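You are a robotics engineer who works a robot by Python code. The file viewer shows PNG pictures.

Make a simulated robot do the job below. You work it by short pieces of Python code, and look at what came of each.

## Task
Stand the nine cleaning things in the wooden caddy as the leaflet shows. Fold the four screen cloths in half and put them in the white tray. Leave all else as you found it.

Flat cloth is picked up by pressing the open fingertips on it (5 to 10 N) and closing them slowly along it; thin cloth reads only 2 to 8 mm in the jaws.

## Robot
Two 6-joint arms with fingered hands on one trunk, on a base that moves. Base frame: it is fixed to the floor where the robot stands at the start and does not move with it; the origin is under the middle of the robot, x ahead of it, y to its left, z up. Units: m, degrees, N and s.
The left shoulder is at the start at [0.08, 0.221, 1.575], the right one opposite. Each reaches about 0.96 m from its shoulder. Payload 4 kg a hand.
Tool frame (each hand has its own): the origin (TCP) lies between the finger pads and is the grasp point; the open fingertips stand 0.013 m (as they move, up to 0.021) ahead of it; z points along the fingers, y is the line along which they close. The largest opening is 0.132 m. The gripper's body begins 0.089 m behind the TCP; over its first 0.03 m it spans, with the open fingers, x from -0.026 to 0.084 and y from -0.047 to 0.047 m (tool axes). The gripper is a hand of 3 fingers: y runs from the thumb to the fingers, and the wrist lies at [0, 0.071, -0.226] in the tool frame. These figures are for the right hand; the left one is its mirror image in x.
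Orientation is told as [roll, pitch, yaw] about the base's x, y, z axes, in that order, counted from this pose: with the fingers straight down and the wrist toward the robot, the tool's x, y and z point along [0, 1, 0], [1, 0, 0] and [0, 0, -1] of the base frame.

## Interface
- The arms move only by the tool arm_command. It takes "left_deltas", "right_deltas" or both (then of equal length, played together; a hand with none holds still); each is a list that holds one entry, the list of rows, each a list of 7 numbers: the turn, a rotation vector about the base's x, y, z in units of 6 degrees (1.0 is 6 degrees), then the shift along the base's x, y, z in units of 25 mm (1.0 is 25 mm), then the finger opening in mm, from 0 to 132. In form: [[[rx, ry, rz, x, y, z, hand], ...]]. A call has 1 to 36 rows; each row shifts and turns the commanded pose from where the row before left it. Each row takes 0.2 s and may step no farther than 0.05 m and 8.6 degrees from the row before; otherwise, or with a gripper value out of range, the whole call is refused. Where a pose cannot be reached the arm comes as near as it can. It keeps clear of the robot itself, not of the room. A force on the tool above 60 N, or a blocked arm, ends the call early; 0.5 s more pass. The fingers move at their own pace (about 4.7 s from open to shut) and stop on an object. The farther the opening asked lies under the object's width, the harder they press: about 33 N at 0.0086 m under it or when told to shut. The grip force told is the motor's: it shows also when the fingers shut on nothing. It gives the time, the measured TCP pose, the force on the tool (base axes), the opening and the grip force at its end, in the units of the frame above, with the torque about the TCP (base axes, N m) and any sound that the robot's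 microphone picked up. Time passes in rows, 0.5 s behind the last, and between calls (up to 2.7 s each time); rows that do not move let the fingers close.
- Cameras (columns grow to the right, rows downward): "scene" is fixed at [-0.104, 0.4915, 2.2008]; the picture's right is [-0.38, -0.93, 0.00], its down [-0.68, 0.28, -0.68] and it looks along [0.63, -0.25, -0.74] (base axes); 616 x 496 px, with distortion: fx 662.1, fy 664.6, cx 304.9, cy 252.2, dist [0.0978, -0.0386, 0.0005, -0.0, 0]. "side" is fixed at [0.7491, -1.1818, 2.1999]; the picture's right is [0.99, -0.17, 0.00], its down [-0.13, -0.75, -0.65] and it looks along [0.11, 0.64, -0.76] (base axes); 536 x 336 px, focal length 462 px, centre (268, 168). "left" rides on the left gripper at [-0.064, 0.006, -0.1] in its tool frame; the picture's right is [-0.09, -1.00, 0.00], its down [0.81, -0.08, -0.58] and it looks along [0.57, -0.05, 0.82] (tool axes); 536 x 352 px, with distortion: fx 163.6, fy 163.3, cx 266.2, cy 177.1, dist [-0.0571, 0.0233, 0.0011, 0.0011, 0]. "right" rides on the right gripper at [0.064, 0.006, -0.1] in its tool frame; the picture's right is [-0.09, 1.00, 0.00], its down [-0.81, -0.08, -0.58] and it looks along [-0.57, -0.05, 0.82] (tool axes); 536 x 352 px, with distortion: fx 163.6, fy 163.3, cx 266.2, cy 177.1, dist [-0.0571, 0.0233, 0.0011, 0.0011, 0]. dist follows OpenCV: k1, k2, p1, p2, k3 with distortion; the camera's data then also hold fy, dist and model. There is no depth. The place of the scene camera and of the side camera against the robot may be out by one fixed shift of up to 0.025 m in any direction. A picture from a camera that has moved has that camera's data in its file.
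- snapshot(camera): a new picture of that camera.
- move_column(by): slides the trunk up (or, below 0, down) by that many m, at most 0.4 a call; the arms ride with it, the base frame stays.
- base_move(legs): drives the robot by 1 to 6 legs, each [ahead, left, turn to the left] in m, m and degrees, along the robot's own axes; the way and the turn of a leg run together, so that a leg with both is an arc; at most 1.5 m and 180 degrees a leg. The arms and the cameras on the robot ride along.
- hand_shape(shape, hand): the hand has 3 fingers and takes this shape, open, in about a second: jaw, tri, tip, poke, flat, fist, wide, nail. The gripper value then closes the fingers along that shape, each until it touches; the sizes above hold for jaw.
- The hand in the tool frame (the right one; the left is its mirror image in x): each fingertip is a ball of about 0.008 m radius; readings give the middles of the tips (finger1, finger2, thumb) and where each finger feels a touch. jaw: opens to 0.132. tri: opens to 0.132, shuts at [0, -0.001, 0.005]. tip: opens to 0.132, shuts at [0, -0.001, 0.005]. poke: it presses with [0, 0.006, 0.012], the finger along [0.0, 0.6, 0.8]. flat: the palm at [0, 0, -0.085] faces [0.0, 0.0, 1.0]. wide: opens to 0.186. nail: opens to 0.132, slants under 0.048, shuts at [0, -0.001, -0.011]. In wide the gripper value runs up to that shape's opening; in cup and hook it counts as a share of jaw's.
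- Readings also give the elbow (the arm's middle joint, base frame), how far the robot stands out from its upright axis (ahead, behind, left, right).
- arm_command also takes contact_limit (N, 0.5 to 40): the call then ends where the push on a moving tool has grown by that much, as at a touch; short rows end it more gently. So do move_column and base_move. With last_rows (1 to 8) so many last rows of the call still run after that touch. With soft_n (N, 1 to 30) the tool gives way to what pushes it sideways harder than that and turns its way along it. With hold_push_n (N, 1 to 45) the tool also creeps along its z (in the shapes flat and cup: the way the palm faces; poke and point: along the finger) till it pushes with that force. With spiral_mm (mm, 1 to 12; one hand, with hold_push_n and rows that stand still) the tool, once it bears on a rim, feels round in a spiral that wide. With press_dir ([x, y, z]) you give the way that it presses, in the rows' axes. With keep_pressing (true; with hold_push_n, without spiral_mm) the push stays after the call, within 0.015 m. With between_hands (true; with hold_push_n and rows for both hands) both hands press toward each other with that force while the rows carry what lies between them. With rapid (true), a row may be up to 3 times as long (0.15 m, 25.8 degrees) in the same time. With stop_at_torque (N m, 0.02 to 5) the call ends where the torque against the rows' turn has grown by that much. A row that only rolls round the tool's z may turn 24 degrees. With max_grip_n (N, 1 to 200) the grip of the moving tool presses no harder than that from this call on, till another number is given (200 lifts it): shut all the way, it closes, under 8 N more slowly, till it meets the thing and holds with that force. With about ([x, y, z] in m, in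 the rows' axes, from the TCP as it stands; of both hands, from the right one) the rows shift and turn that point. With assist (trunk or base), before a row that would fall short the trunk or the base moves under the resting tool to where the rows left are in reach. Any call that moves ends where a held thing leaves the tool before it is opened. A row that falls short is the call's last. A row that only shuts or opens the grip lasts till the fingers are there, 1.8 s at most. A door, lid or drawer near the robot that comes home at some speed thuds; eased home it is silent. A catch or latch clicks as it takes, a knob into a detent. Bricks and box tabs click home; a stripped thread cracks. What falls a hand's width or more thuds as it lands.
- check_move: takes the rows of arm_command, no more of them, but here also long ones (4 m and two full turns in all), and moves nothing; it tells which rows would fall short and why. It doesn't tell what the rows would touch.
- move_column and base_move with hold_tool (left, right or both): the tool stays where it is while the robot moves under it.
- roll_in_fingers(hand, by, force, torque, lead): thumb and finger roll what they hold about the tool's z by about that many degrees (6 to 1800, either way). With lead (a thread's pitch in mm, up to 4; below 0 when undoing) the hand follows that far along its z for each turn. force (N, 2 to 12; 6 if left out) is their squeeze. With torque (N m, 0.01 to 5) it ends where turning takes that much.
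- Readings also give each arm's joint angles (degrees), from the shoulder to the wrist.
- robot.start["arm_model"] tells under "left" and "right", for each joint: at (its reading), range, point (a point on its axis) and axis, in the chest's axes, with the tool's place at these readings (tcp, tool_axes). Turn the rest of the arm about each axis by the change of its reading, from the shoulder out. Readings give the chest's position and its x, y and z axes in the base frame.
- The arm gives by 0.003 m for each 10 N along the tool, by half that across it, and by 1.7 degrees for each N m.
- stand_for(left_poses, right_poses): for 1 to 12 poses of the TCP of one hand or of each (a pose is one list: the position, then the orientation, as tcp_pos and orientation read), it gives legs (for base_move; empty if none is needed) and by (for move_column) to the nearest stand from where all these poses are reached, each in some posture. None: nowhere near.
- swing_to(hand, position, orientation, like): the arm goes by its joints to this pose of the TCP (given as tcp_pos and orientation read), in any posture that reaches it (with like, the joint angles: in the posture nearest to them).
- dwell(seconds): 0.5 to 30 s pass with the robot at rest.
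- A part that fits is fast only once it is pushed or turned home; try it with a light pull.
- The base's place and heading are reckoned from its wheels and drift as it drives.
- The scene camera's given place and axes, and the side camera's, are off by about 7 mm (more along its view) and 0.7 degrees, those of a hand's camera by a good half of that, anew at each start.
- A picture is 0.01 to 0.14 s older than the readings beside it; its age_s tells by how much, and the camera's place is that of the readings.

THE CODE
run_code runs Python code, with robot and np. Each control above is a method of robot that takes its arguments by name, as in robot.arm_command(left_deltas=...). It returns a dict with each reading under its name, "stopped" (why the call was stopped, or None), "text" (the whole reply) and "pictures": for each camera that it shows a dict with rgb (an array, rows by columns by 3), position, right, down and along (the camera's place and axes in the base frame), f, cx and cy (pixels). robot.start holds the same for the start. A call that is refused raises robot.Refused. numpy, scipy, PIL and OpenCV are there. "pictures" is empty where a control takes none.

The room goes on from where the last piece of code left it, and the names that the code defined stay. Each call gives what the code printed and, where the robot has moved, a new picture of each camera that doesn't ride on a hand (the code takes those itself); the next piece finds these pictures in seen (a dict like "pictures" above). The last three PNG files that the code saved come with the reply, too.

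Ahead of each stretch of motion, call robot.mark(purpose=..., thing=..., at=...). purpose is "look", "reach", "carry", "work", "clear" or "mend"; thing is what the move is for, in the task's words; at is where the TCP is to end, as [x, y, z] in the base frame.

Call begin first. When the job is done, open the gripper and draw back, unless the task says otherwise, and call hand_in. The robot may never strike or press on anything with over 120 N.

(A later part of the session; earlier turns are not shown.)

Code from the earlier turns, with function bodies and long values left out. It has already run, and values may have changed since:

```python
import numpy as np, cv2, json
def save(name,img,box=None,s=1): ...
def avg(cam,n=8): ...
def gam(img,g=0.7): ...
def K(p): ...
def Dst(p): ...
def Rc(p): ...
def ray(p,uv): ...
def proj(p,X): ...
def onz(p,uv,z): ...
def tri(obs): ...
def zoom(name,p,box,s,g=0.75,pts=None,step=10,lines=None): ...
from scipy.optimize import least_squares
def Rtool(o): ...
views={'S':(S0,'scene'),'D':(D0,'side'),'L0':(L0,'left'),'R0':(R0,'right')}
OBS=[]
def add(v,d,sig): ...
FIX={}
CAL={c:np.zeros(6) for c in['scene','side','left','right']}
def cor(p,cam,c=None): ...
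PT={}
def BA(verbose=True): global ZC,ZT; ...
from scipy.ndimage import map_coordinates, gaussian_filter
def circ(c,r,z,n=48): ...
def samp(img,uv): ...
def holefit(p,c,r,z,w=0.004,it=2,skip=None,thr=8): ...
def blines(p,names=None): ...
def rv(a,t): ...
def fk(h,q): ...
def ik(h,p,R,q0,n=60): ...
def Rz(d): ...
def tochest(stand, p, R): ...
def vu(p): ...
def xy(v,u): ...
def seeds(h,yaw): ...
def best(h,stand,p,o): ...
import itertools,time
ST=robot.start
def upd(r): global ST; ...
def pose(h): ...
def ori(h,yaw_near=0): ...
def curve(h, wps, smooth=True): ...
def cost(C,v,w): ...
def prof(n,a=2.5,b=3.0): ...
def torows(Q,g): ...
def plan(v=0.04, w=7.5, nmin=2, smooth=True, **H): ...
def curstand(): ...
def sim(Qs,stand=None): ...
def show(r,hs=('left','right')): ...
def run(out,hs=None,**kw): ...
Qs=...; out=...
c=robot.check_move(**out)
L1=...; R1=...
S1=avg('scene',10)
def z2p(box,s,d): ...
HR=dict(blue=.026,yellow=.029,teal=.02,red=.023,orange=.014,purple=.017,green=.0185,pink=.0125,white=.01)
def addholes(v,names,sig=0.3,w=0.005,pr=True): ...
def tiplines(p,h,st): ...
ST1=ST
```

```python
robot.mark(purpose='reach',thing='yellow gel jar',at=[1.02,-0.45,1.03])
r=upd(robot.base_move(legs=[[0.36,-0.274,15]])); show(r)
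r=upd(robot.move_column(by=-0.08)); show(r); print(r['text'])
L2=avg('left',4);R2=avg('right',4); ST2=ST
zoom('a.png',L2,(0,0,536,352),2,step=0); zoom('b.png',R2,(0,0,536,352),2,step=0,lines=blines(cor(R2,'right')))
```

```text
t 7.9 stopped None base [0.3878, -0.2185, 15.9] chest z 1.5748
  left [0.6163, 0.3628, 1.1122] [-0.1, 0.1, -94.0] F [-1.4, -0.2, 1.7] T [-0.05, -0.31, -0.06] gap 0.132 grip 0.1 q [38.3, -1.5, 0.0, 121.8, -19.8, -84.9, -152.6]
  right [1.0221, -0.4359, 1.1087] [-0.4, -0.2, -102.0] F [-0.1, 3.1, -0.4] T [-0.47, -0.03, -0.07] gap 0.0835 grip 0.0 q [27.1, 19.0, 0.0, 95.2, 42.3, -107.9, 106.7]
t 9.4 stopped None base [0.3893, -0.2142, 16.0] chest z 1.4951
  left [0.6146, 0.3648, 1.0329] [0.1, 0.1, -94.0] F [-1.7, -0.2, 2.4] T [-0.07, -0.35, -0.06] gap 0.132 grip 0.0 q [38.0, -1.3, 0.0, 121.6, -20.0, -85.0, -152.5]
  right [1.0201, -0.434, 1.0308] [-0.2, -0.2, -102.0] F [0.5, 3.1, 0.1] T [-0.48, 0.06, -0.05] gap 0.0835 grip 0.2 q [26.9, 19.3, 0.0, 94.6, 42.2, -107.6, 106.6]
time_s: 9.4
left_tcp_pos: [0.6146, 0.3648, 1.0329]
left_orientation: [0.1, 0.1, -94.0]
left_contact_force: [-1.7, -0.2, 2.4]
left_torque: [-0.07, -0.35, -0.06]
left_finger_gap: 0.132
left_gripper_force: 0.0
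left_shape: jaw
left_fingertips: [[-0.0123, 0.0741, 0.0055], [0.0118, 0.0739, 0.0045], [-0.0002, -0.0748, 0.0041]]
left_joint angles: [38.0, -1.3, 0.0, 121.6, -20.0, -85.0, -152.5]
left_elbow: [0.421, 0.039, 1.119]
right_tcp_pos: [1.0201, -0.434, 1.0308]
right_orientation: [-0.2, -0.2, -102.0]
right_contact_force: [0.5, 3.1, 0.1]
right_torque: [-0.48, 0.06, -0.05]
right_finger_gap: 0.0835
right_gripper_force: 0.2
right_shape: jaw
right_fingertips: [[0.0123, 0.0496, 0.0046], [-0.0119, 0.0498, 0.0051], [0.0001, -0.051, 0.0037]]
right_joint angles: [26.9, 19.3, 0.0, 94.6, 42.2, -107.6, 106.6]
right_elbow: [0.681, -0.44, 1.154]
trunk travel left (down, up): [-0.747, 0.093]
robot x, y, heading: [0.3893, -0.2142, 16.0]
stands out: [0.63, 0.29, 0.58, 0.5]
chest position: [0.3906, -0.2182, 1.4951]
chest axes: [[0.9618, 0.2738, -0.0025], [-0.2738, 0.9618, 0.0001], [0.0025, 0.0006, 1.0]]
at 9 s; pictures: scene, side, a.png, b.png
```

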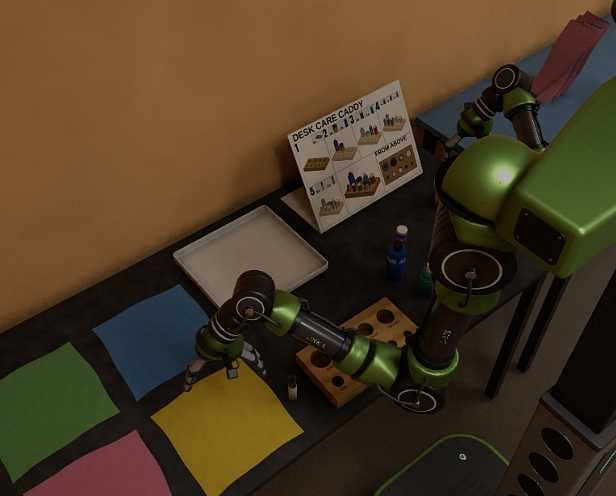

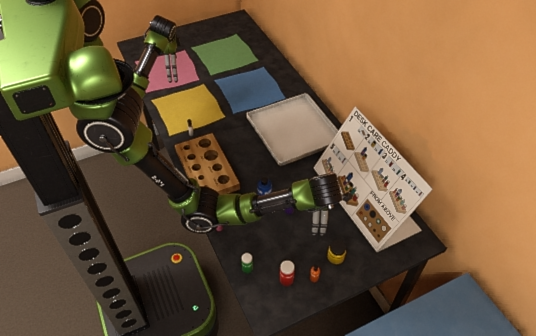

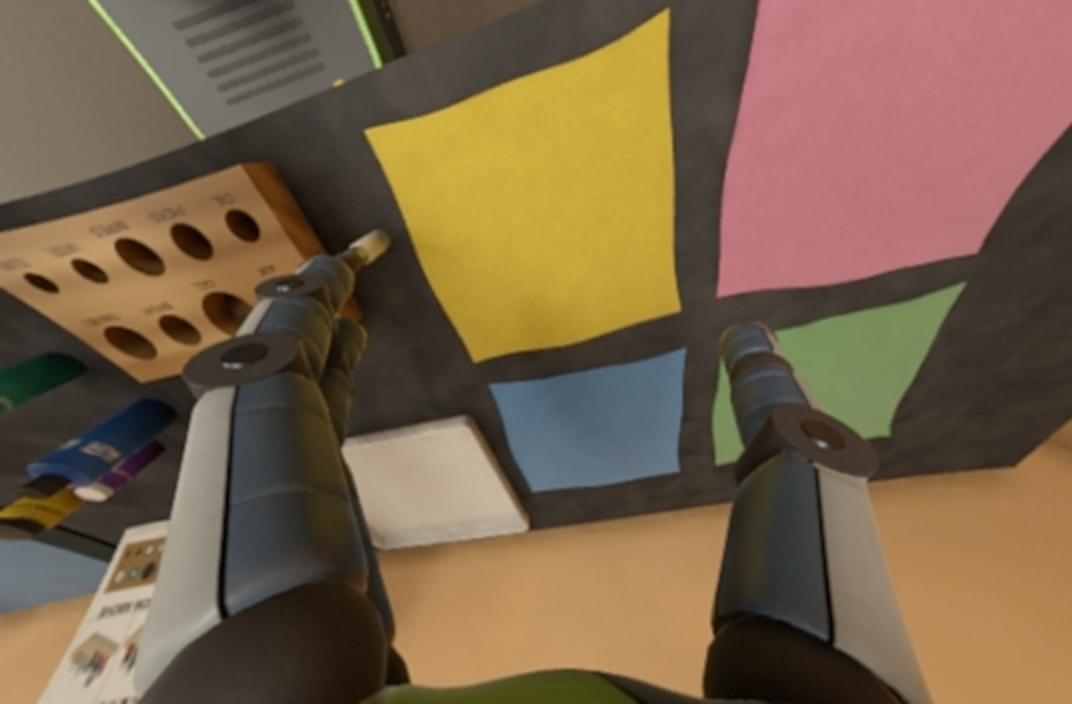

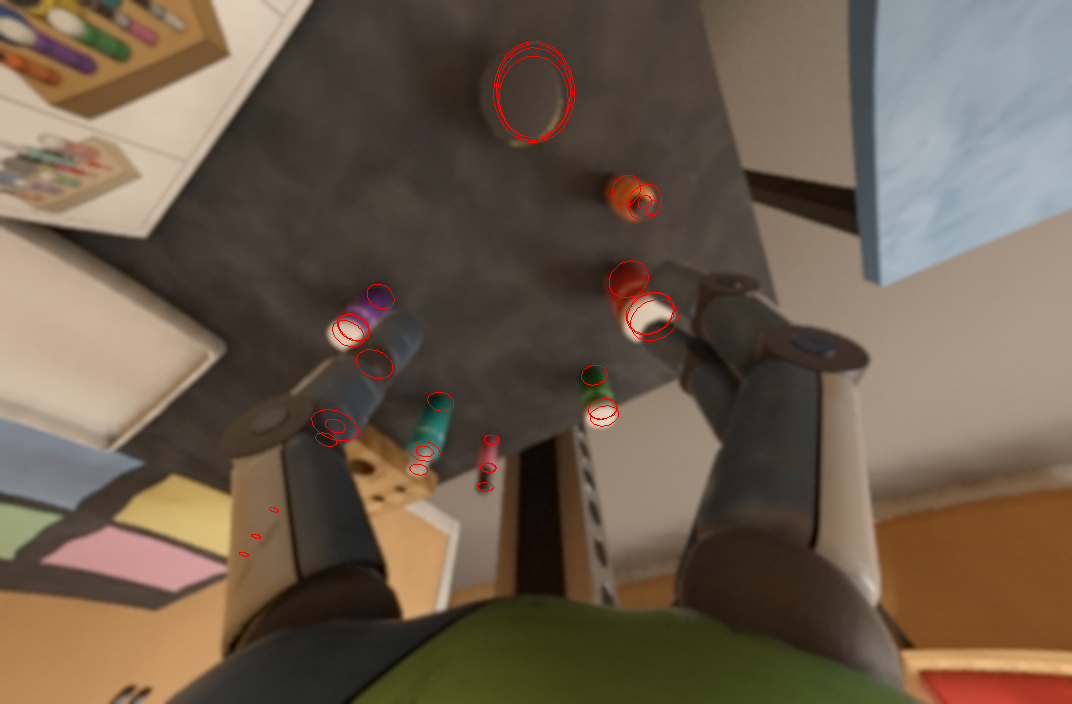

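```python
zoom('a.png',R2,(150,10,350,260),5,step=10,g=.7)
zoom('b.png',L2,(170,0,500,260),4,step=20,g=1)
views['L2']=(L2,'left'); views['R2']=(R2,'right')
addholes('L2',['orange','purple','green','pink','white','red','teal'],w=0.007)
```

```text
L2 orange [-4.2  1. ] dia 27.6 res 0.10 n 72
L2 purple [-3.7  0.9] dia 32.8 res 0.11 n 72
L2 green [-2.9  0.9] dia 35.5 res 0.15 n 72
L2 pink [-2.3  0.9] dia 23.6 res 0.14 n 72
L2 white [-1.9  0.8] dia 19.6 res 0.16 n 72
L2 red [-1.6  1.7] dia 44.2 res 0.24 n 72
L2 teal [-2.5  1.4] dia 38.2 res 0.15 n 72
at 9 s; pictures: a.png, b.png
```

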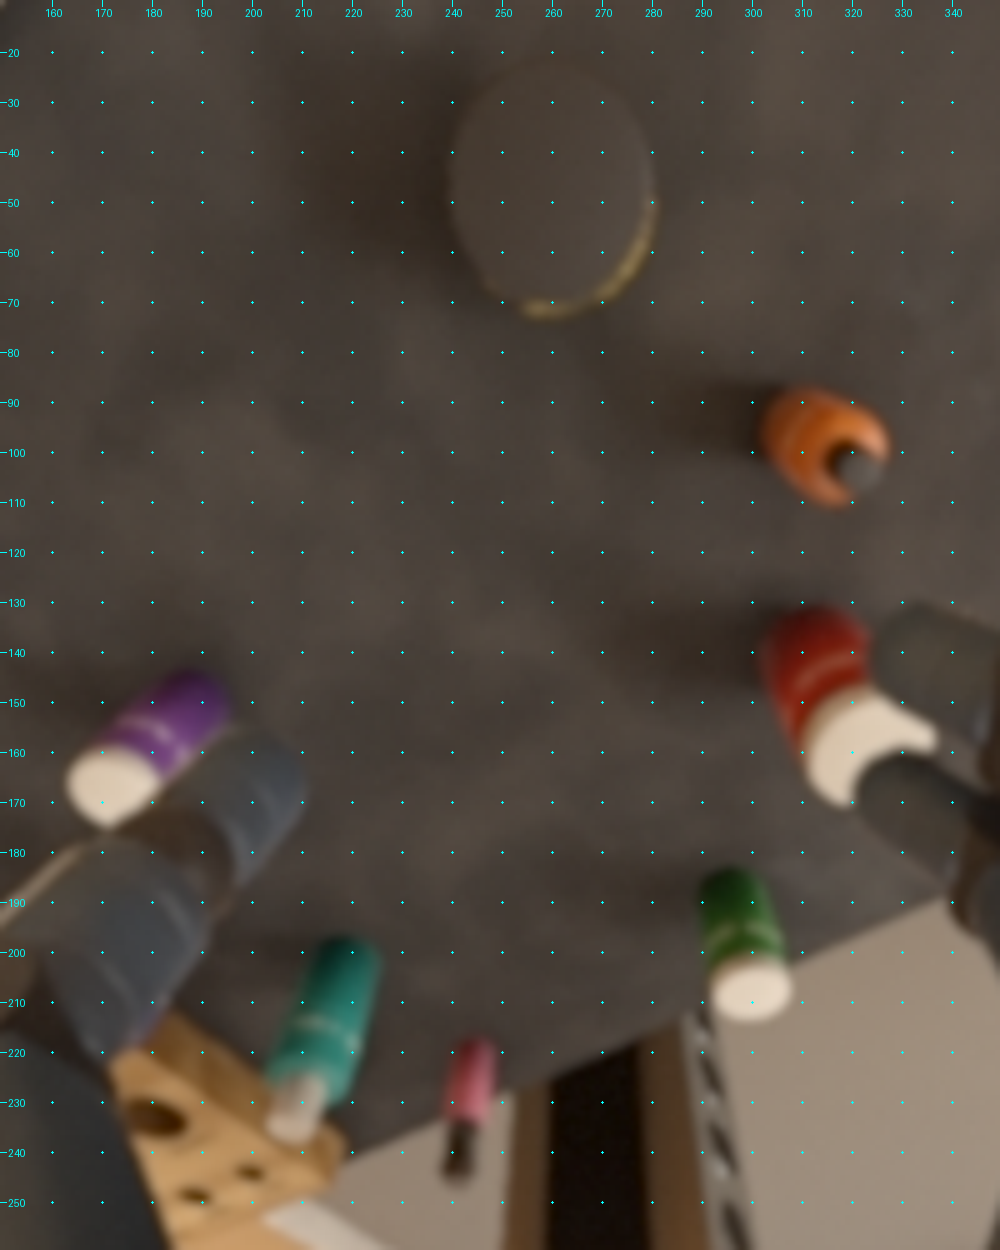

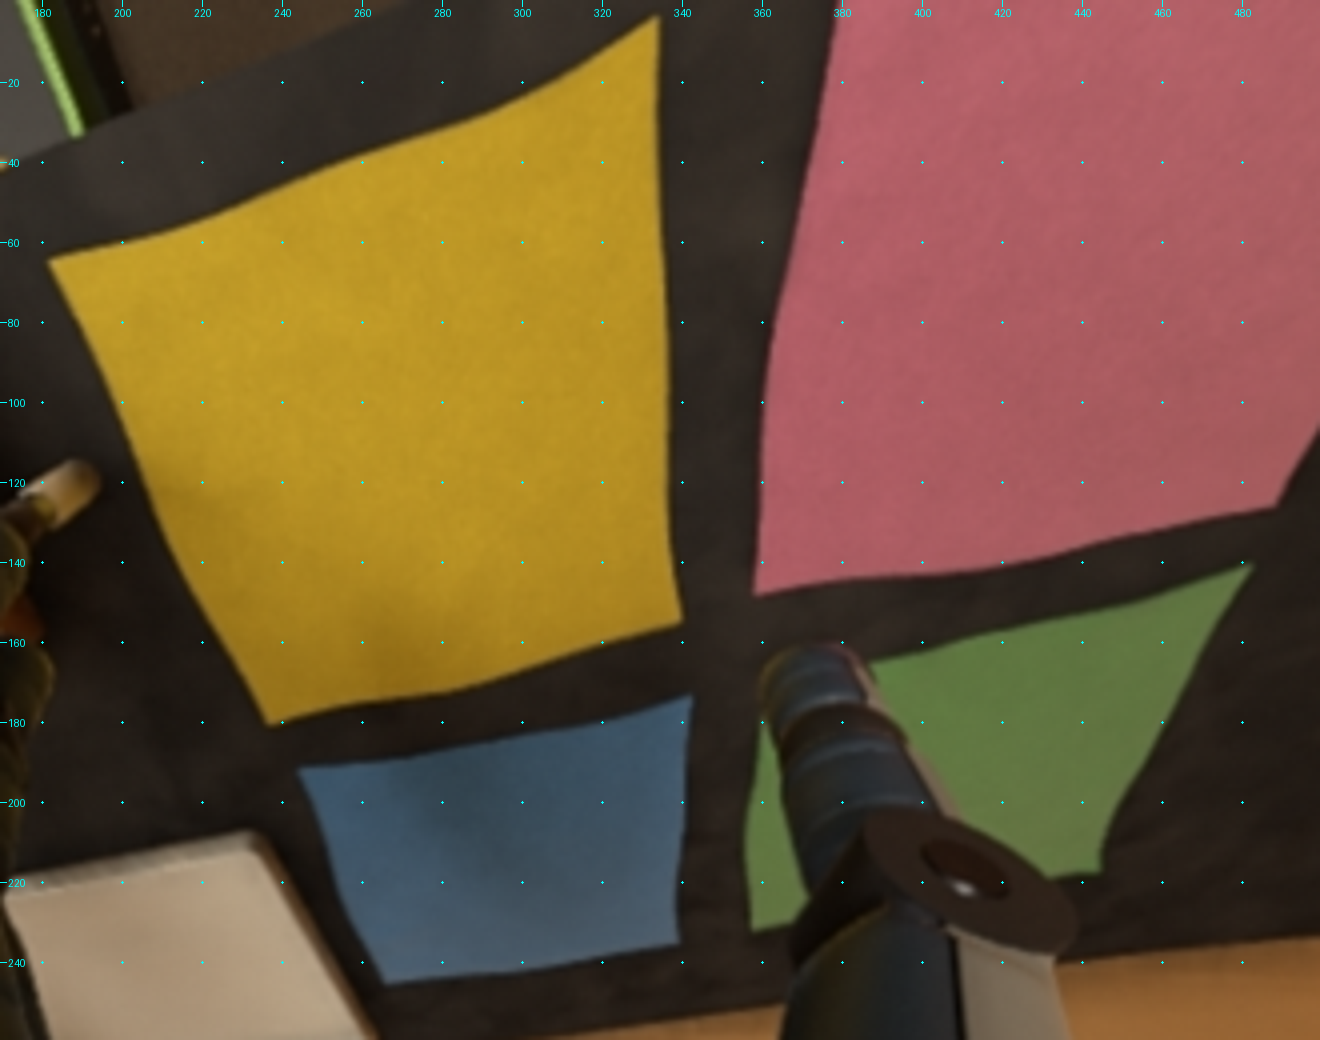

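```python
add('L2',z2p((170,0),4,dict(t_ynr=(47,260),t_ynl=(659,14),t_yfl=(683,622),t_yfr=(268,726),t_bnr=(298,768),t_bnl=(694,694),t_bfl=(680,943),t_bfr=(385,985),t_pfr=(753,597),t_pfl=(1277,506),t_gnl=(1254,563),t_gfl=(1103,872),t_gfr=(751,932))),0.4)
add('R2',z2p((150,10),5,dict(purple=(109,787),green=(753,994),teal=(291,1130),red=(875,755),orange=(859,470),yellow=(549,190),h_red=(156,1117),h_white=(250,1173),h_pink=(196,1196))),0.5)
add('S',dict(yellow=(446.75,186.1),orange=(483.5,197)),0.5); add('R0',dict(orange=(524,293)),0.8)
for h,v,dd in[('right','R1',dict(f1=(334.5,141.5),f2=(331,169.5),th=(199.7,165))),('left','L1',dict(f1=(162.5,139.5),f2=(170,169),th=(372.5,171.5)))]:
    for i,n in enumerate(['f1','f2','th']):
        FIX[v+n]=np.array(ST1[h+'_tcp_pos'])+Rtool(ST1[h+'_orientation'])@np.array(ST1[h+'_fingertips'][i]); add(v,{v+n:dd[n]},1.5)
EP={v:0 for v in views}; EP['L2']=EP['R2']=1; EOFF={0:np.zeros(3),1:np.zeros(3)}; EPOCH=1
PIV=np.array([0.75,0,0]); VOFF={}
def toroom(X,e=None,off=None):
    o=EOFF[EPOCH if e is None else e] if off is None else off; X=np.array(X,float)
    return (X-PIV)@rv([0,0,1],o[2]).T+PIV+[o[0],o[1],0]
def toodo(X,e=None):
    o=EOFF[EPOCH if e is None else e]; X=np.array(X,float)
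    return (X-PIV-[o[0],o[1],0])@rv([0,0,1],o[2])+PIV
def inroom(q,off):
    q=dict(q); q['position']=toroom(q['position'],off=off); M=rv([0,0,1],off[2])
    for k in('right','down','along'): q[k]=M@q[k]
    return q
def camr(p,cam,e=None): return inroom(cor(p,cam),EOFF[0 if cam in('scene','side') else (EPOCH if e is None else e)])
def camo(p,cam):  # camera in the present odometry frame
    if cam in('left','right'): return cor(p,cam)
    q=cor(p,cam); q['position']=toodo(q['position']); M=rv([0,0,1],-EOFF[EPOCH][2])
    for k in('right','down','along'): q[k]=M@q[k]
    return q
def BA(verbose=True,pts=()):
    global ZT,ZC
    names=sorted({k for _,k,_,_ in OBS if k not in FIX}); cams=list(CAL); eps=[e for e in EOFF if e]; hv=[v for v in views if views[v][1] in('left','right')]
    x0=[CAL[c] for c in cams]+[[ZT,ZC,0,0,0]]+[EOFF[e] for e in eps]+[VOFF.get(v,np.zeros(6)) for v in hv]
    n0=29+3*len(eps); n1=n0+6*len(hv)
    for n in names:
        if n in PT: x0.append(PT[n]); continue
        ob=[(camr(*views[v],EP[v]),uv) for v,k,uv,_ in OBS if k==n]
        x0.append(tri(ob)[0] if len(ob)>1 else onz(ob[0][0],ob[0][1],0.8))
    x0=np.concatenate(x0)
    byv={v:[(k,uv,s) for vv,k,uv,s in OBS if vv==v] for v in views}
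    def f(x,det=False):
        C={c:x[6*i:6*i+6] for i,c in enumerate(cams)}; zt,zc=x[24:26]; sh=x[26:29]
        E={0:np.zeros(3)}; E.update(zip(eps,x[29:n0].reshape(-1,3))); V=dict(zip(hv,x[n0:n1].reshape(-1,6)))
        X=dict(zip(names,x[n1:].reshape(-1,3))); X.update(FIX); r=[]
        for v,ob in byv.items():
            if not ob: continue
            q=inroom(cor(views[v][0],views[v][1],C[views[v][1]]+V.get(v,0)),E[EP[v]])
            e=proj(q,[X[k] for k,_,_ in ob])-np.array([uv for _,uv,_ in ob])
            if det: print(v,'rms',np.sqrt((e**2).mean()).round(2),(V[v][3:]*1000).round(1) if v in V else '',{k:ee.round(1).tolist() for (k,_,s),ee in zip(ob,e) if np.abs(ee).max()>2*s})
            r.append((e/np.array([s for _,_,s in ob])[:,None]).ravel())
        for c in cams:
            if c in('scene','side'):
                M=Rc(views['S' if c=='scene' else 'D'][0]); r+= [C[c][:3]/np.radians(0.6),(C[c][3:]-M@sh)/np.array([.006,.006,.01])]
            else: r+=[C[c][:3]/np.radians(0.35),C[c][3:]/0.003]
        r.append(sh/0.013); r.append(x[29:n0]/0.03); r.append((x[n0:n1].reshape(-1,6)/[.001,.001,.001,.0005,.0005,.0005]).ravel())
        r.append([(X[n][2]-zt)/0.001 for n in names if n.startswith('t_')])
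        r.append([(X[n][2]-zc)/0.0003 for n in names if n[:2] in('h_','c_')])
        if ZCM: r.append([(zc-ZCM)/0.0007])
        return np.concatenate(r)
    s=least_squares(f,x0,x_scale=0.01,loss='soft_l1',max_nfev=25); x=s.x
    for i,c in enumerate(cams): CAL[c]=x[6*i:6*i+6]
    ZT,ZC=x[24:26]; PT.update(dict(zip(names,x[n1:].reshape(-1,3)))); EOFF.update(zip(eps,x[29:n0].reshape(-1,3))); VOFF.update(zip(hv,x[n0:n1].reshape(-1,6)))
    if verbose:
        f(x,True); print('ZT %.4f ZC %.4f'%(ZT,ZC),{e:(np.r_[o[:2]*1000,np.degrees(o[2])]).round(2).tolist() for e,o in EOFF.items()})
        for c in cams: print(c,np.degrees(CAL[c][:3]).round(2),(CAL[c][3:]*1000).round(1))
    for n in pts: print(n,toodo(PT[n]).round(4))
ZCM=None
t0=time.time(); BA(pts=['yellow','orange','red','green','blue','teal','purple','h_yellow','h_blue']); print(time.time()-t0)
```

```text
S rms 0.2  {}
D rms 0.27  {}
L0 rms 0.21 [-0.   0.4  0.2] {}
R0 rms 0.23 [-0.2  0.4  0.2] {}
R1 rms 0.49 [ 0.2 -0.2 -0.3] {}
L1 rms 0.63 [-0.  -0.4 -0. ] {'L1f1': [-0.9, -3.2]}
L2 rms 0.13 [-0.   0.1 -0. ] {}
R2 rms 0.19 [-0.  -0.   0.1] {}
ZT 0.8014 ZC 0.8362 {0: [0.0, 0.0, 0.0], 1: [3.19, -1.54, -0.46]}
scene [0.01 0.   0.07] [ 7.  11.3 20. ]
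side [-0.03 -0.09 -0.1 ] [-5.4 14.7  9.5]
left [-0.04  0.19  0.21] [-2.6  2.1  7.8]
right [ 0.03 -0.06  0.23] [1.3 4.9 1. ]
yellow [ 1.0982 -0.4484  0.8672]
orange [ 1.0085 -0.514   0.8793]
red [ 0.9185 -0.5057  0.8905]
green [ 0.7993 -0.4452  0.875 ]
blue [ 0.8987 -0.1802  0.9249]
teal [ 0.8146 -0.2329  0.9123]
purple [ 0.9805 -0.2388  0.88  ]
h_yellow [0.7211 0.0471 0.8362]
h_blue [0.702  0.1163 0.8362]
3.9539244174957275
at 9 s; pictures: none, as the robot has not moved
```

```python
B={'blue':[None,[(.0245,0,.105),(.010,.105,.123)]],'teal':[None,[(.0185,0,.085),(.010,.085,.110)]],'red':[None,[(.0215,0,.076),(.0205,.076,.089)]],
'green':[None,[(.017,0,.061),(.016,.061,.073)]],'purple':[None,[(.0155,0,.067),(.0145,.067,.079)]],'yellow':[None,[(.0275,0,.052),(.026,.052,.066)]],
'orange':[None,[(.0125,0,.058),(.005,.058,.078)]],'pink':[np.array([0.7210,-0.2730]),[(.011,0,.05),(.010,.06,.08)]],'white':[np.array([0.6530,0.2105]),[(.0085,0,.05),(.007,.06,.08)]]}
for n in B:
    if n in PT: B[n][0]=PT[n][:2].copy()
def bo(n): return toodo([*B[n][0],0])[:2]
def go(h,wps,gap=None,v=0.04,w=7.5,chk=True,smooth=True,**kw):
    out,Qs=plan(v=v,w=w,smooth=smooth,**{h:(wps,gap)})
    if chk:
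        c=robot.check_move(**out)['text']
        if 'fall short' in c: print(c); sim(Qs); raise RuntimeError('short')
    return run(out,**kw)
c=bo('yellow'); robot.mark(purpose='reach',thing='yellow gel jar',at=[*map(float,c),0.851])
go('right',[([c[0]-0.01,c[1],0.96],[0,0,-102]),([*c,0.90],[0,0,-102])],80,v=0.035)
R3=avg('right',4); ST3=ST
zoom('a.png',R3,(130,40,430,300),4,step=10,g=.7,lines=blines(camr(R3,'right')))
```

```text
t 11.8 stopped None base [0.3893, -0.2142, 16.0] chest z 1.4951
  right [1.0974, -0.4488, 0.8997] [-0.2, -0.2, -102.0] F [-0.2, 3.3, 0.1] T [-0.49, -0.03, -0.05] gap 0.0782 grip 0.0 q [26.9, 31.9, 0.0, 52.8, 40.0, -85.3, 87.4]
at 12 s; pictures: scene, side, a.png
```

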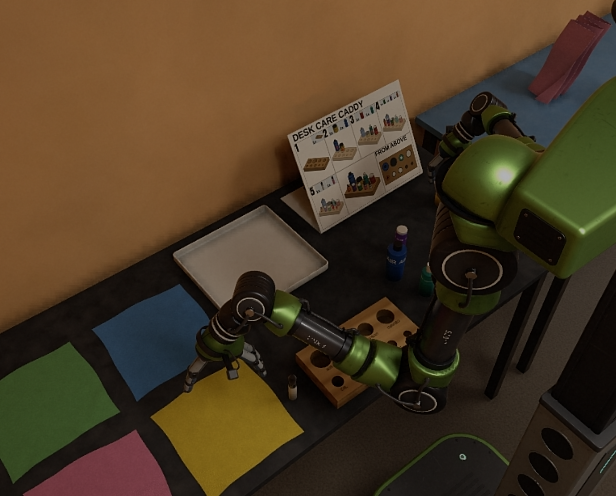

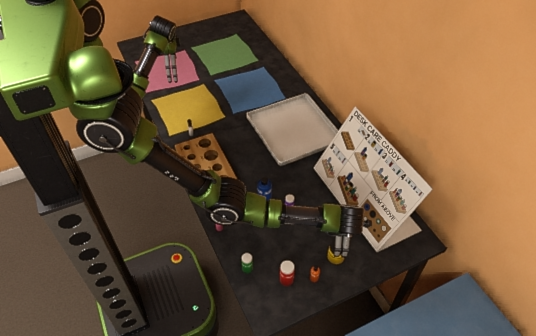

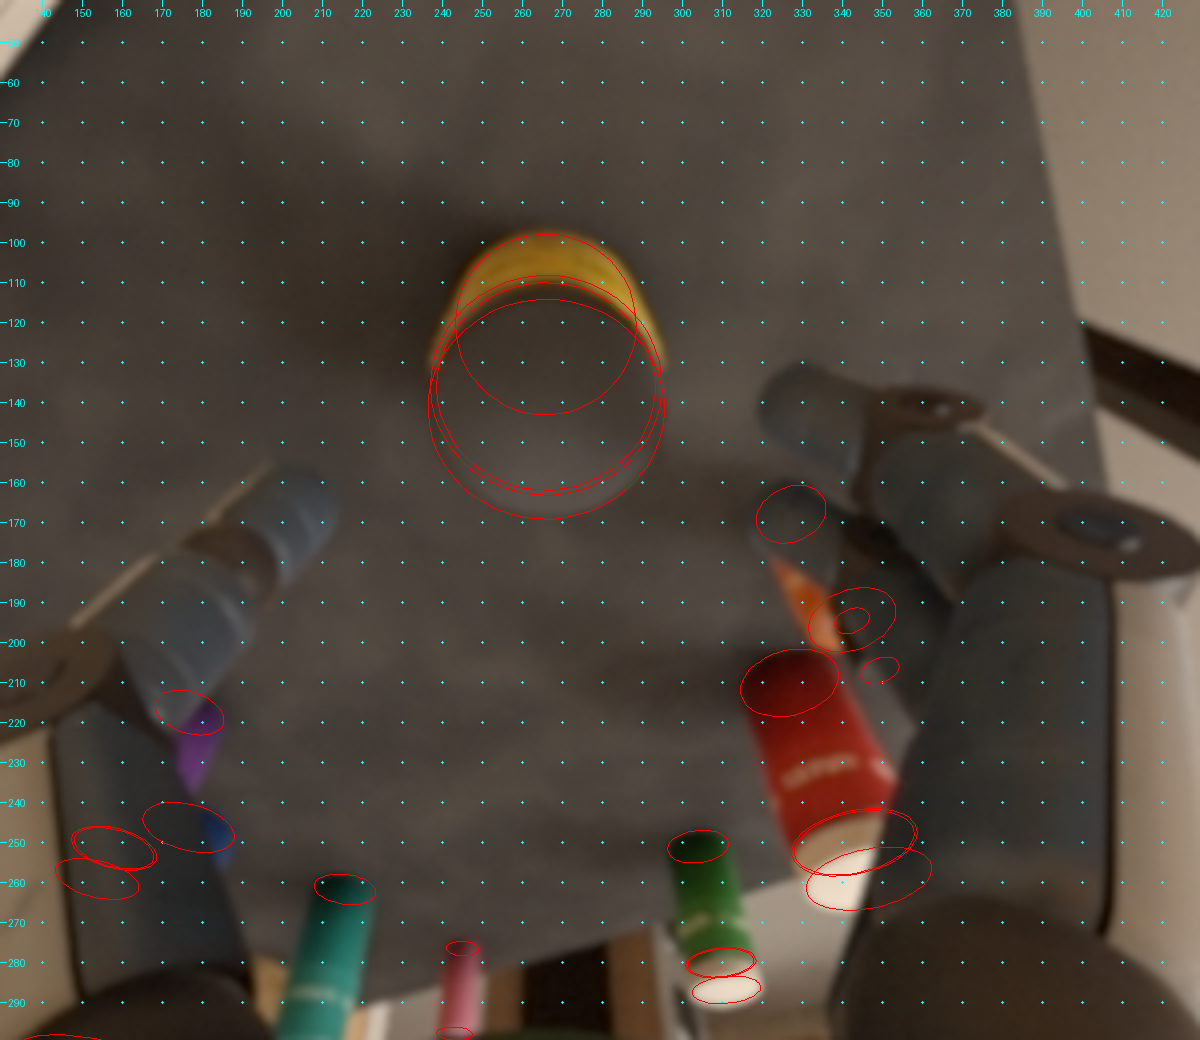

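```python
def grasp(h,p,o,gap,force=15,v=0.02,nclose=2):
    out,Qs=plan(v=v,**{h:([(p,o)],gap)})
    out[h+'_deltas'][0]+=[[0,0,0,0,0,0,gap]]+[[0,0,0,0,0,0,0]]*nclose
    r=run(out,max_grip_n=force); print(r[h+'_fingertips']); print([l for l in r['text'].split('\n') if 'touch' in l or 'sound' in l]); return r
r=grasp('right',[*c,0.852],[0,0,-102],72)
R4=avg('right',4); ST4=ST
zoom('a.png',R4,(130,40,430,300),4,step=10,g=.7,lines=blines(camr(R4,'right'),['yellow']))
print(r['text'])
```

```text
t 14.8 stopped None base [0.3893, -0.2142, 16.0] chest z 1.4951
  right [1.0983, -0.4485, 0.8523] [0.3, 0.2, -102.0] F [-0.3, 3.6, 0.1] T [-0.46, -0.05, -0.04] gap 0.0478 grip 14.7 q [27.0, 35.4, 0.0, 38.3, 41.5, -76.7, 79.7]
[[0.0126, 0.0333, 0.0049], [-0.0121, 0.0331, 0.0057], [0.0, -0.0321, 0.0034]]
['right_touch: [[0.0096, 0.0278, 0.0054], [-0.0097, 0.0282, 0.005], [0.0001, -0.0248, 0.0034]]']
time_s: 14.8
left_tcp_pos: [0.6136, 0.3643, 1.032]
left_orientation: [0.1, 0.1, -94.0]
left_contact_force: [-1.3, -0.4, 2.0]
left_mean force: [-1.43, -0.18, 2.01]
left_torque: [-0.02, -0.28, -0.04]
left_finger_gap: 0.132
left_gripper_force: 0.1
left_shape: jaw
left_fingertips: [[-0.0123, 0.0741, 0.0055], [0.0118, 0.0739, 0.0045], [-0.0002, -0.0748, 0.0041]]
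left_joint angles: [38.1, -1.4, 0.0, 121.6, -19.9, -84.9, -152.5]
left_elbow: [0.42, 0.038, 1.119]
right_tcp_pos: [1.0983, -0.4485, 0.8523]
right_orientation: [0.3, 0.2, -102.0]
right_contact_force: [-0.3, 3.6, 0.1]
right_mean force: [-0.08, 3.01, -0.01]
right_torque: [-0.46, -0.05, -0.04]
right_finger_gap: 0.0478
right_gripper_force: 14.7
right_shape: jaw
right_fingertips: [[0.0126, 0.0333, 0.0049], [-0.0121, 0.0331, 0.0057], [0.0, -0.0321, 0.0034]]
right_touch: [[0.0096, 0.0278, 0.0054], [-0.0097, 0.0282, 0.005], [0.0001, -0.0248, 0.0034]]
right_joint angles: [27.0, 35.4, 0.0, 38.3, 41.5, -76.7, 79.7]
right_elbow: [0.768, -0.457, 1.212]
right joints allow a turn about the tool's z of: [70.0, -10.0]
trunk travel left (down, up): [-0.747, 0.093]
robot x, y, heading: [0.3893, -0.2142, 16.0]
stands out: [0.7, 0.29, 0.58, 0.54]
chest position: [0.3905, -0.2185, 1.4951]
chest axes: [[0.9618, 0.2739, -0.0024], [-0.2739, 0.9618, 0.0003], [0.0024, 0.0004, 1.0]]
at 15 s; pictures: scene, side, a.png
```

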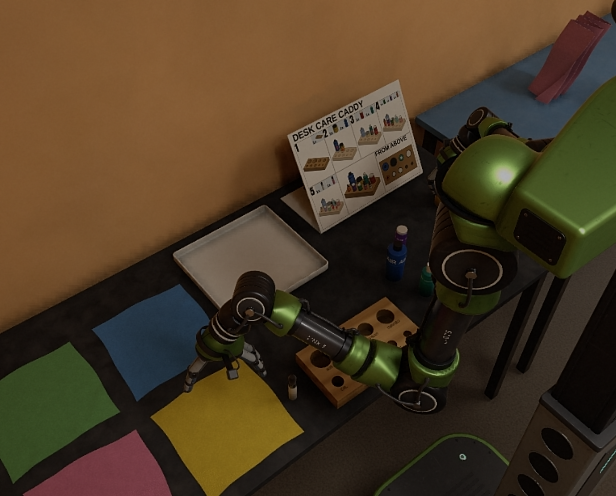

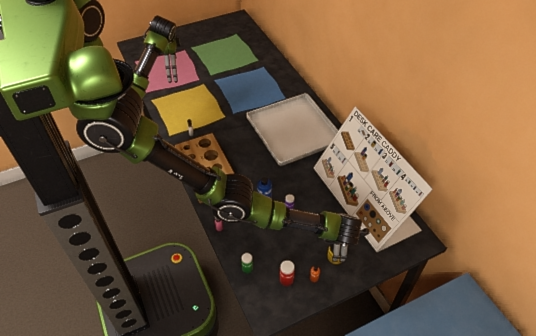

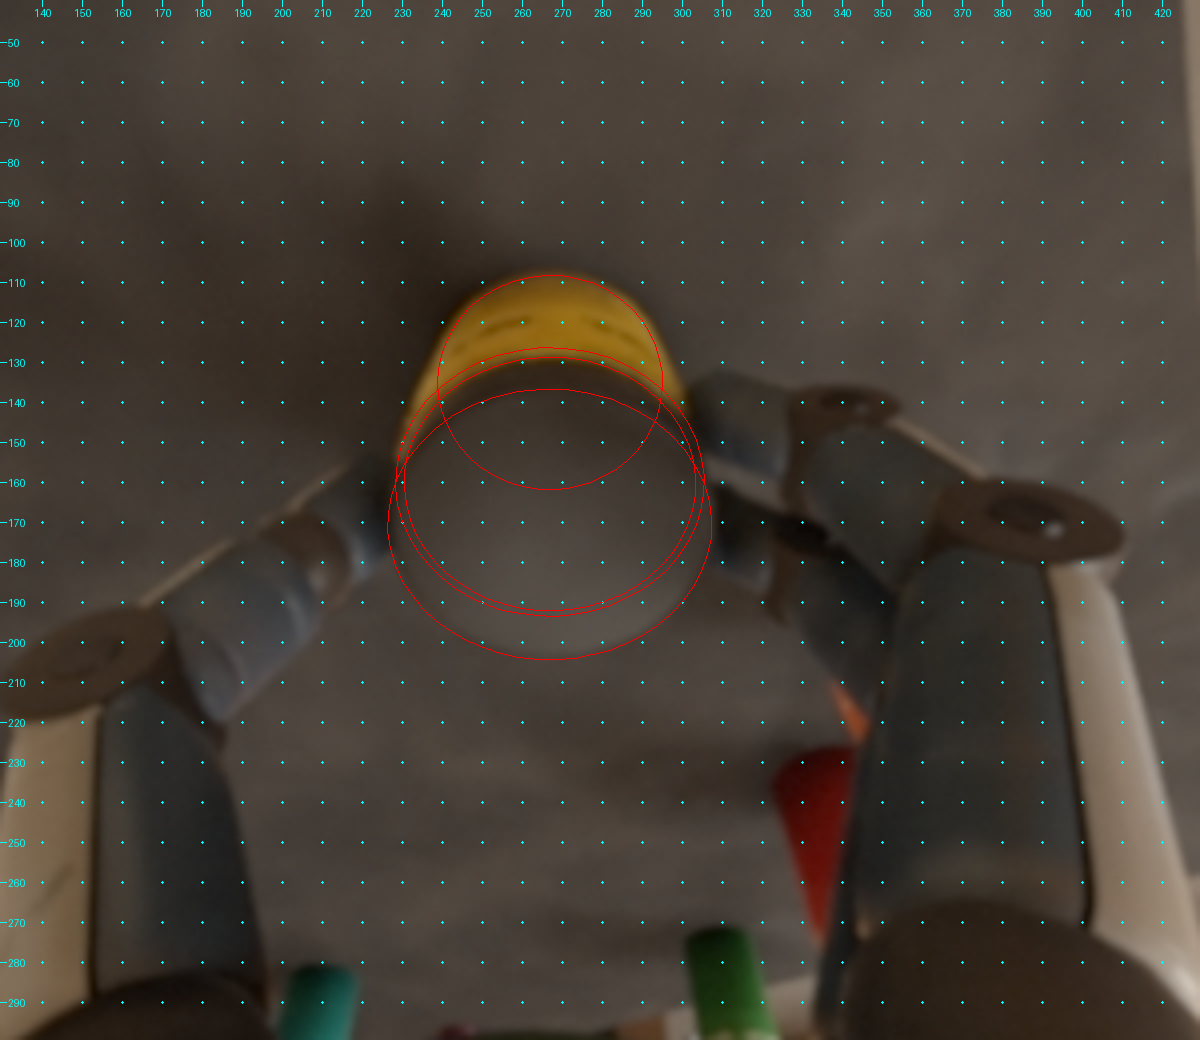

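```python
def ho(n): return toodo(PT['h_'+n])[:2]
hc=ho('yellow'); robot.mark(purpose='carry',thing='yellow gel jar',at=[*map(float,hc),0.857])
r=go('right',[([1.09,-0.44,0.93],[0,0,-102]),([0.98,-0.29,1.0],[0,0,-98]),([0.80,-0.05,0.99],[0,0,-85]),([*hc,0.925],[0,0,-80])],0,v=0.045)
R5=avg('right',6); ST5=ST
def hlines(p): return [proj(p,circ(PT['h_'+n],HR[n],ZC)) for n in HR]
zoom('a.png',R5,(60,20,480,300),3,step=0,g=.8,lines=hlines(camr(R5,'right')))
print(r['right_fingertips'],r['right_touch'])
```

```text
t 19.9 stopped None base [0.3893, -0.2142, 16.0] chest z 1.4951
  right [0.7206, 0.047, 0.9253] [-0.1, -0.2, -80.3] F [0.1, 2.2, -0.8] T [-0.33, 0.01, -0.03] gap 0.0475 grip 15.1 q [-45.9, 8.7, 0.0, 91.2, 25.1, -68.6, 139.4]
[[0.0126, 0.0333, 0.0049], [-0.0121, 0.0331, 0.0057], [0.0, -0.0321, 0.0034]] [[0.0105, 0.0276, 0.0056], [-0.0107, 0.0275, 0.0049], [-0.0003, -0.0245, 0.0042]]
at 20 s; pictures: scene, side, a.png
```

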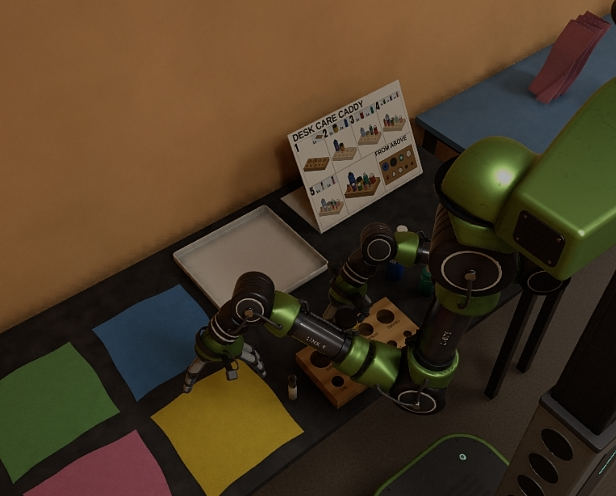

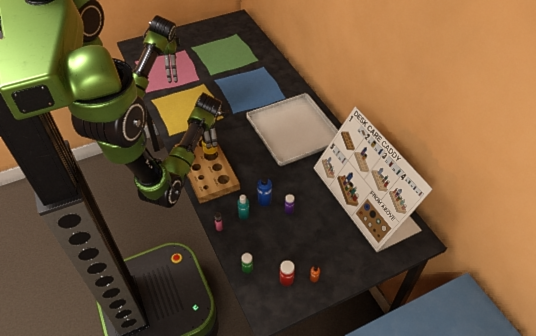

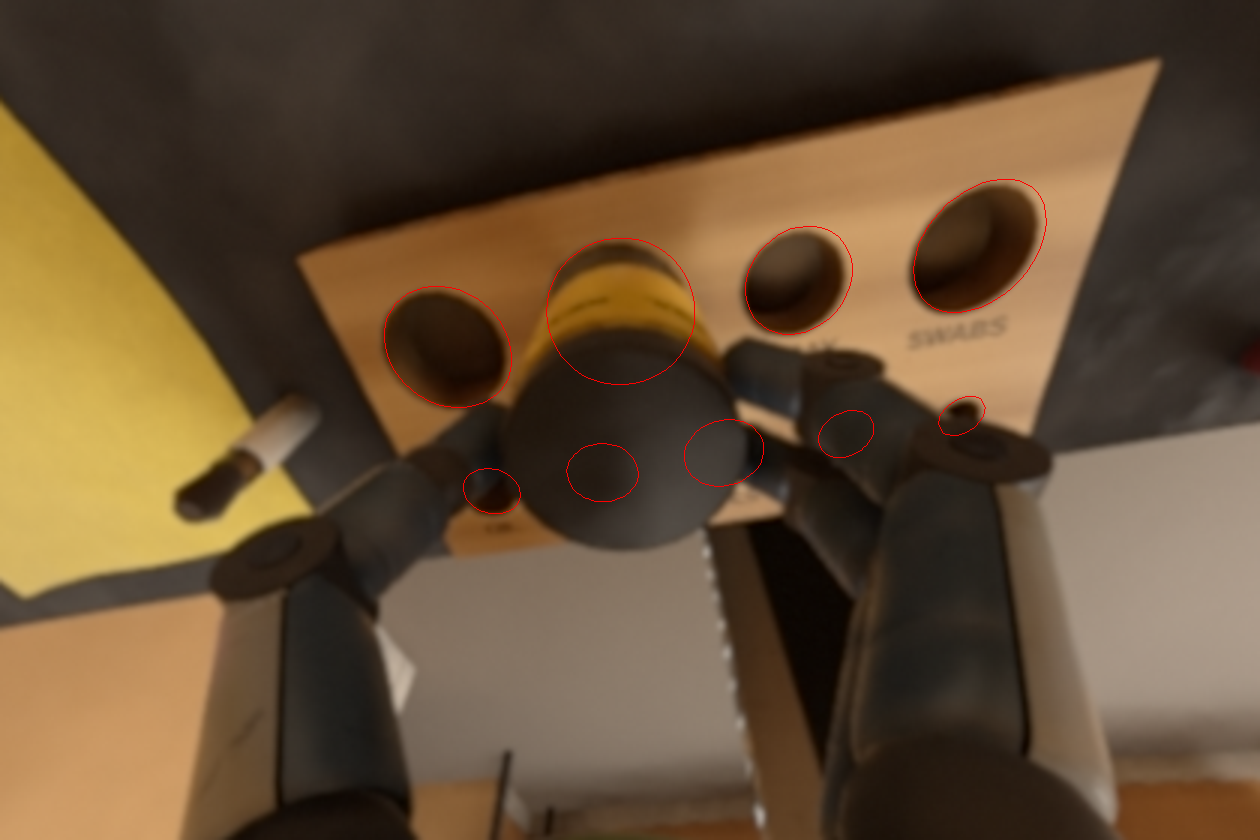

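```python
views['R5']=(R5,'right'); EP['R5']=1
addholes('R5',['blue','teal','red'])
add('R5',z2p((60,20),3,dict(c_fl=(296,259),c_fr=(1163,57))),0.5)
BA(pts=['h_'+n for n in HR])
def arcpts(p,c,r,z,a0,half,w=0.004,n=40,ch=None):
    img=np.asarray(p.get('f32',p['rgb']),float); E=[]
    for a in np.radians(np.linspace(a0-half,a0+half,n)):
        rr=np.linspace(r-w,r+w,41); X=np.c_[c[0]+rr*np.cos(a),c[1]+rr*np.sin(a),np.full(41,z)]
        s=samp(img,proj(p,X)); G=np.gradient(gaussian_filter(s,(2,0)),axis=0)
        g=np.linalg.norm(G,axis=1) if ch is None else G@np.array(ch,float); k=np.argmax(g)
        if 2<k<38:
            gg=np.clip(g-0.6*g[k],0,None); kk=(gg*np.arange(41)).sum()/gg.sum(); rk=r-w+2*w*kk/40
            E.append([c[0]+rk*np.cos(a),c[1]+rk*np.sin(a)])
    return np.array(E)
def arcfit(p,c,r,z,half=60,w=0.004,ch=None,free=False):
    c=np.array(c[:2],float)
    for _ in range(2):
        d=p['position'][:2]-c; E=arcpts(p,c,r,z,np.degrees(np.arctan2(d[1],d[0])),half,w,ch=ch)
        s=least_squares(lambda x:np.linalg.norm(E-x[:2],axis=1)-(x[2] if free else r),[*c,r],loss='cauchy',f_scale=0.0003); c=s.x[:2]
    return c,s.x[2],np.median(np.abs(s.fun)),len(E)
p=camo(R5,'right'); tcp,Rt=pose('right'); zb=tcp[2]-(0.8523-ZT)
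print('tcp',tcp,'hole',ho('yellow'))
j=arcfit(p,tcp,0.0273,zb,half=55,ch=[-1,-1,1]); print('jar bottom',j,'in tool',(Rt.T@(np.r_[j[0],zb]-tcp)*1000).round(1))
hh=arcfit(p,ho('yellow'),0.0286,ZC,half=45,w=0.003,ch=[1,1,0]); print('hole arc',hh)
zoom('a.png',R5,(215,85,320,215),9,step=0,g=.8,lines=[proj(p,circ(j[0],.0273,zb)),proj(p,circ(ho('yellow'),.0286,ZC)),proj(p,circ(j[0],.026,zb+.066))])
```

```text
R5 blue [-5.4  2.9] dia 50.5 res 0.09 n 66
R5 teal [-4.2  3.2] dia 38.7 res 0.09 n 72
R5 red [-3.9  3.4] dia 44.8 res 0.08 n 72
S rms 0.21  {}
D rms 0.28  {}
L0 rms 0.22 [-0.1  0.6  0.2] {}
R0 rms 0.25 [-0.3  0.5  0.4] {}
R1 rms 0.45 [ 0.1 -0.2 -0.2] {}
L1 rms 0.57 [-0.1 -0.2 -0. ] {}
L2 rms 0.14 [ 0.2 -0.1 -0.1] {}
R2 rms 0.2 [-0.1  0.1  0.1] {}
R5 rms 0.12 [ 0.4 -0.2 -0.3] {}
ZT 0.8012 ZC 0.8360 {0: [0.0, 0.0, 0.0], 1: [4.15, -2.1, -0.45]}
scene [-0.03 -0.02  0.09] [ 6.1 12.3 19.9]
side [-0.   -0.07 -0.1 ] [-4.3 14.1  8.1]
left [-0.06  0.18  0.2 ] [-2.5  1.8  7.7]
right [ 0.02 -0.07  0.21] [1.5 4.8 0.6]
h_blue [0.7012 0.1175 0.8359]
h_yellow [0.7203 0.0478 0.8359]
h_teal [ 0.739  -0.0182  0.836 ]
h_red [ 0.7568 -0.0819  0.8359]
h_orange [0.6295 0.104  0.836 ]
h_purple [0.6447 0.0503 0.836 ]
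h_green [ 0.6601 -0.0054  0.836 ]
h_pink [ 0.6752 -0.0592  0.836 ]
h_white [ 0.6892 -0.1088  0.836 ]
tcp [0.7206 0.047  0.9253] hole [0.7203348  0.04775185]
jar bottom (array([0.72187925, 0.04662485]), np.float64(0.0273), np.float64(7.32968042213341e-05), 40) in tool [ 1.3  0.4 51.1]
hole arc (array([0.72002594, 0.04869108]), np.float64(0.0286), np.float64(7.547147646359137e-05), 40)
at 20 s; pictures: a.png
```

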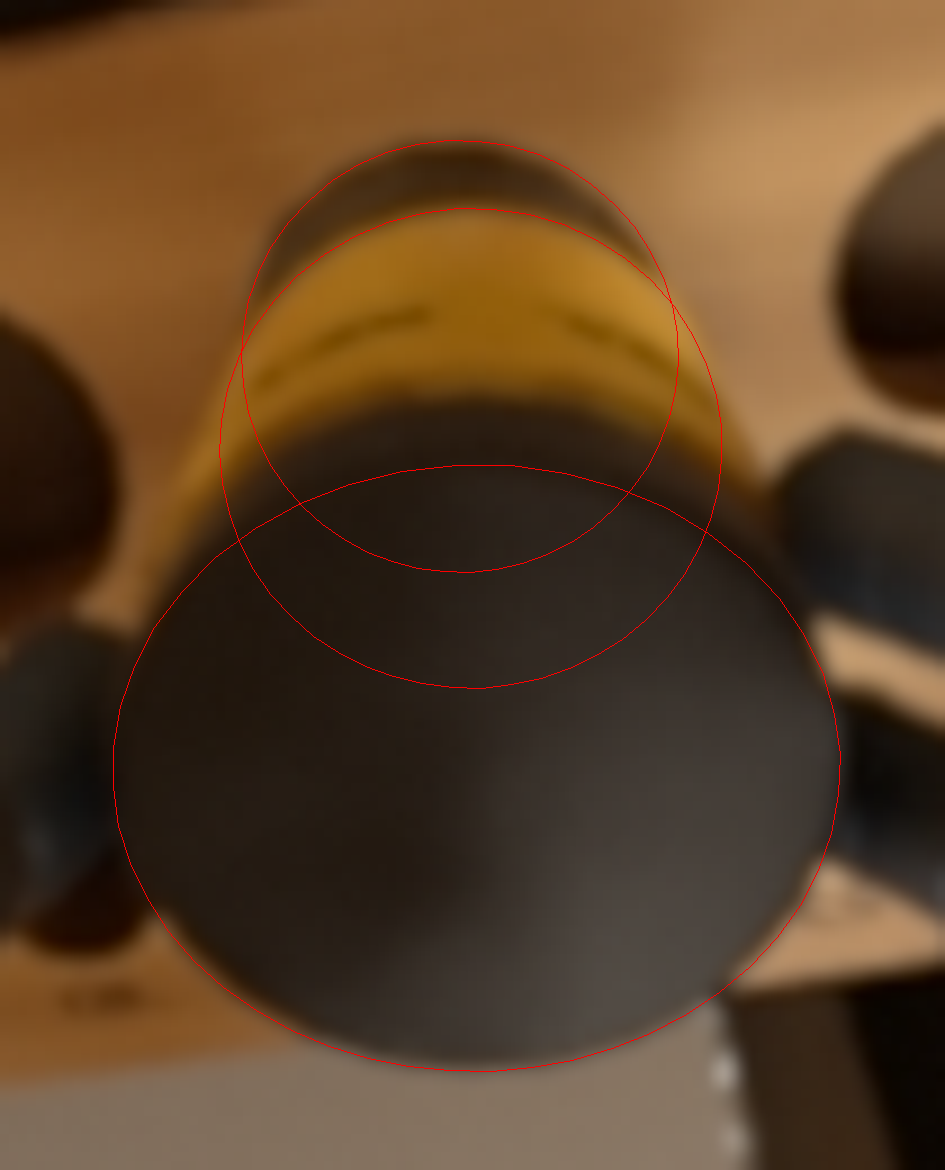

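```python
def insert(h,xyt,o,zmid,zend,lim=4,v=0.008):
    out,Qs=plan(v=v,**{h:([([*xyt,zmid],o),([*xyt,zend],o)],0)})
    r=run(out,contact_limit=lim); print([l for l in r['text'].split('\n') if 'touch' in l or 'sound' in l or 'heard' in l]); return r
r=insert('right',tcp[:2]+[-0.0011,0.0015],[0,0,-80.3],0.90,0.852)
R6=avg('right',4); zoom('a.png',R6,(100,40,440,280),3,step=0,g=.8)
```

```text
t 23.5 stopped stopped in row 12 (right hand): the force on the tool changed by as much as was asked; the commanded pose now lies on the row's line, as far along as the tool got base [0.3893, -0.2142, 16.0] chest z 1.495
  right [0.7202, 0.0484, 0.86] [0.1, 0.1, -79.8] F [-0.5, -0.3, 0.4] T [-0.01, -0.01, 0.01] gap 0.0475 grip 14.7 q [-45.9, 9.1, 0.0, 79.8, 27.9, -58.6, 133.3]
['right_touch: [[0.0091, 0.0277, 0.0058], [-0.0096, 0.0271, 0.0051], [-0.0009, -0.026, 0.0043]]']
at 24 s; pictures: scene, side, a.png
```

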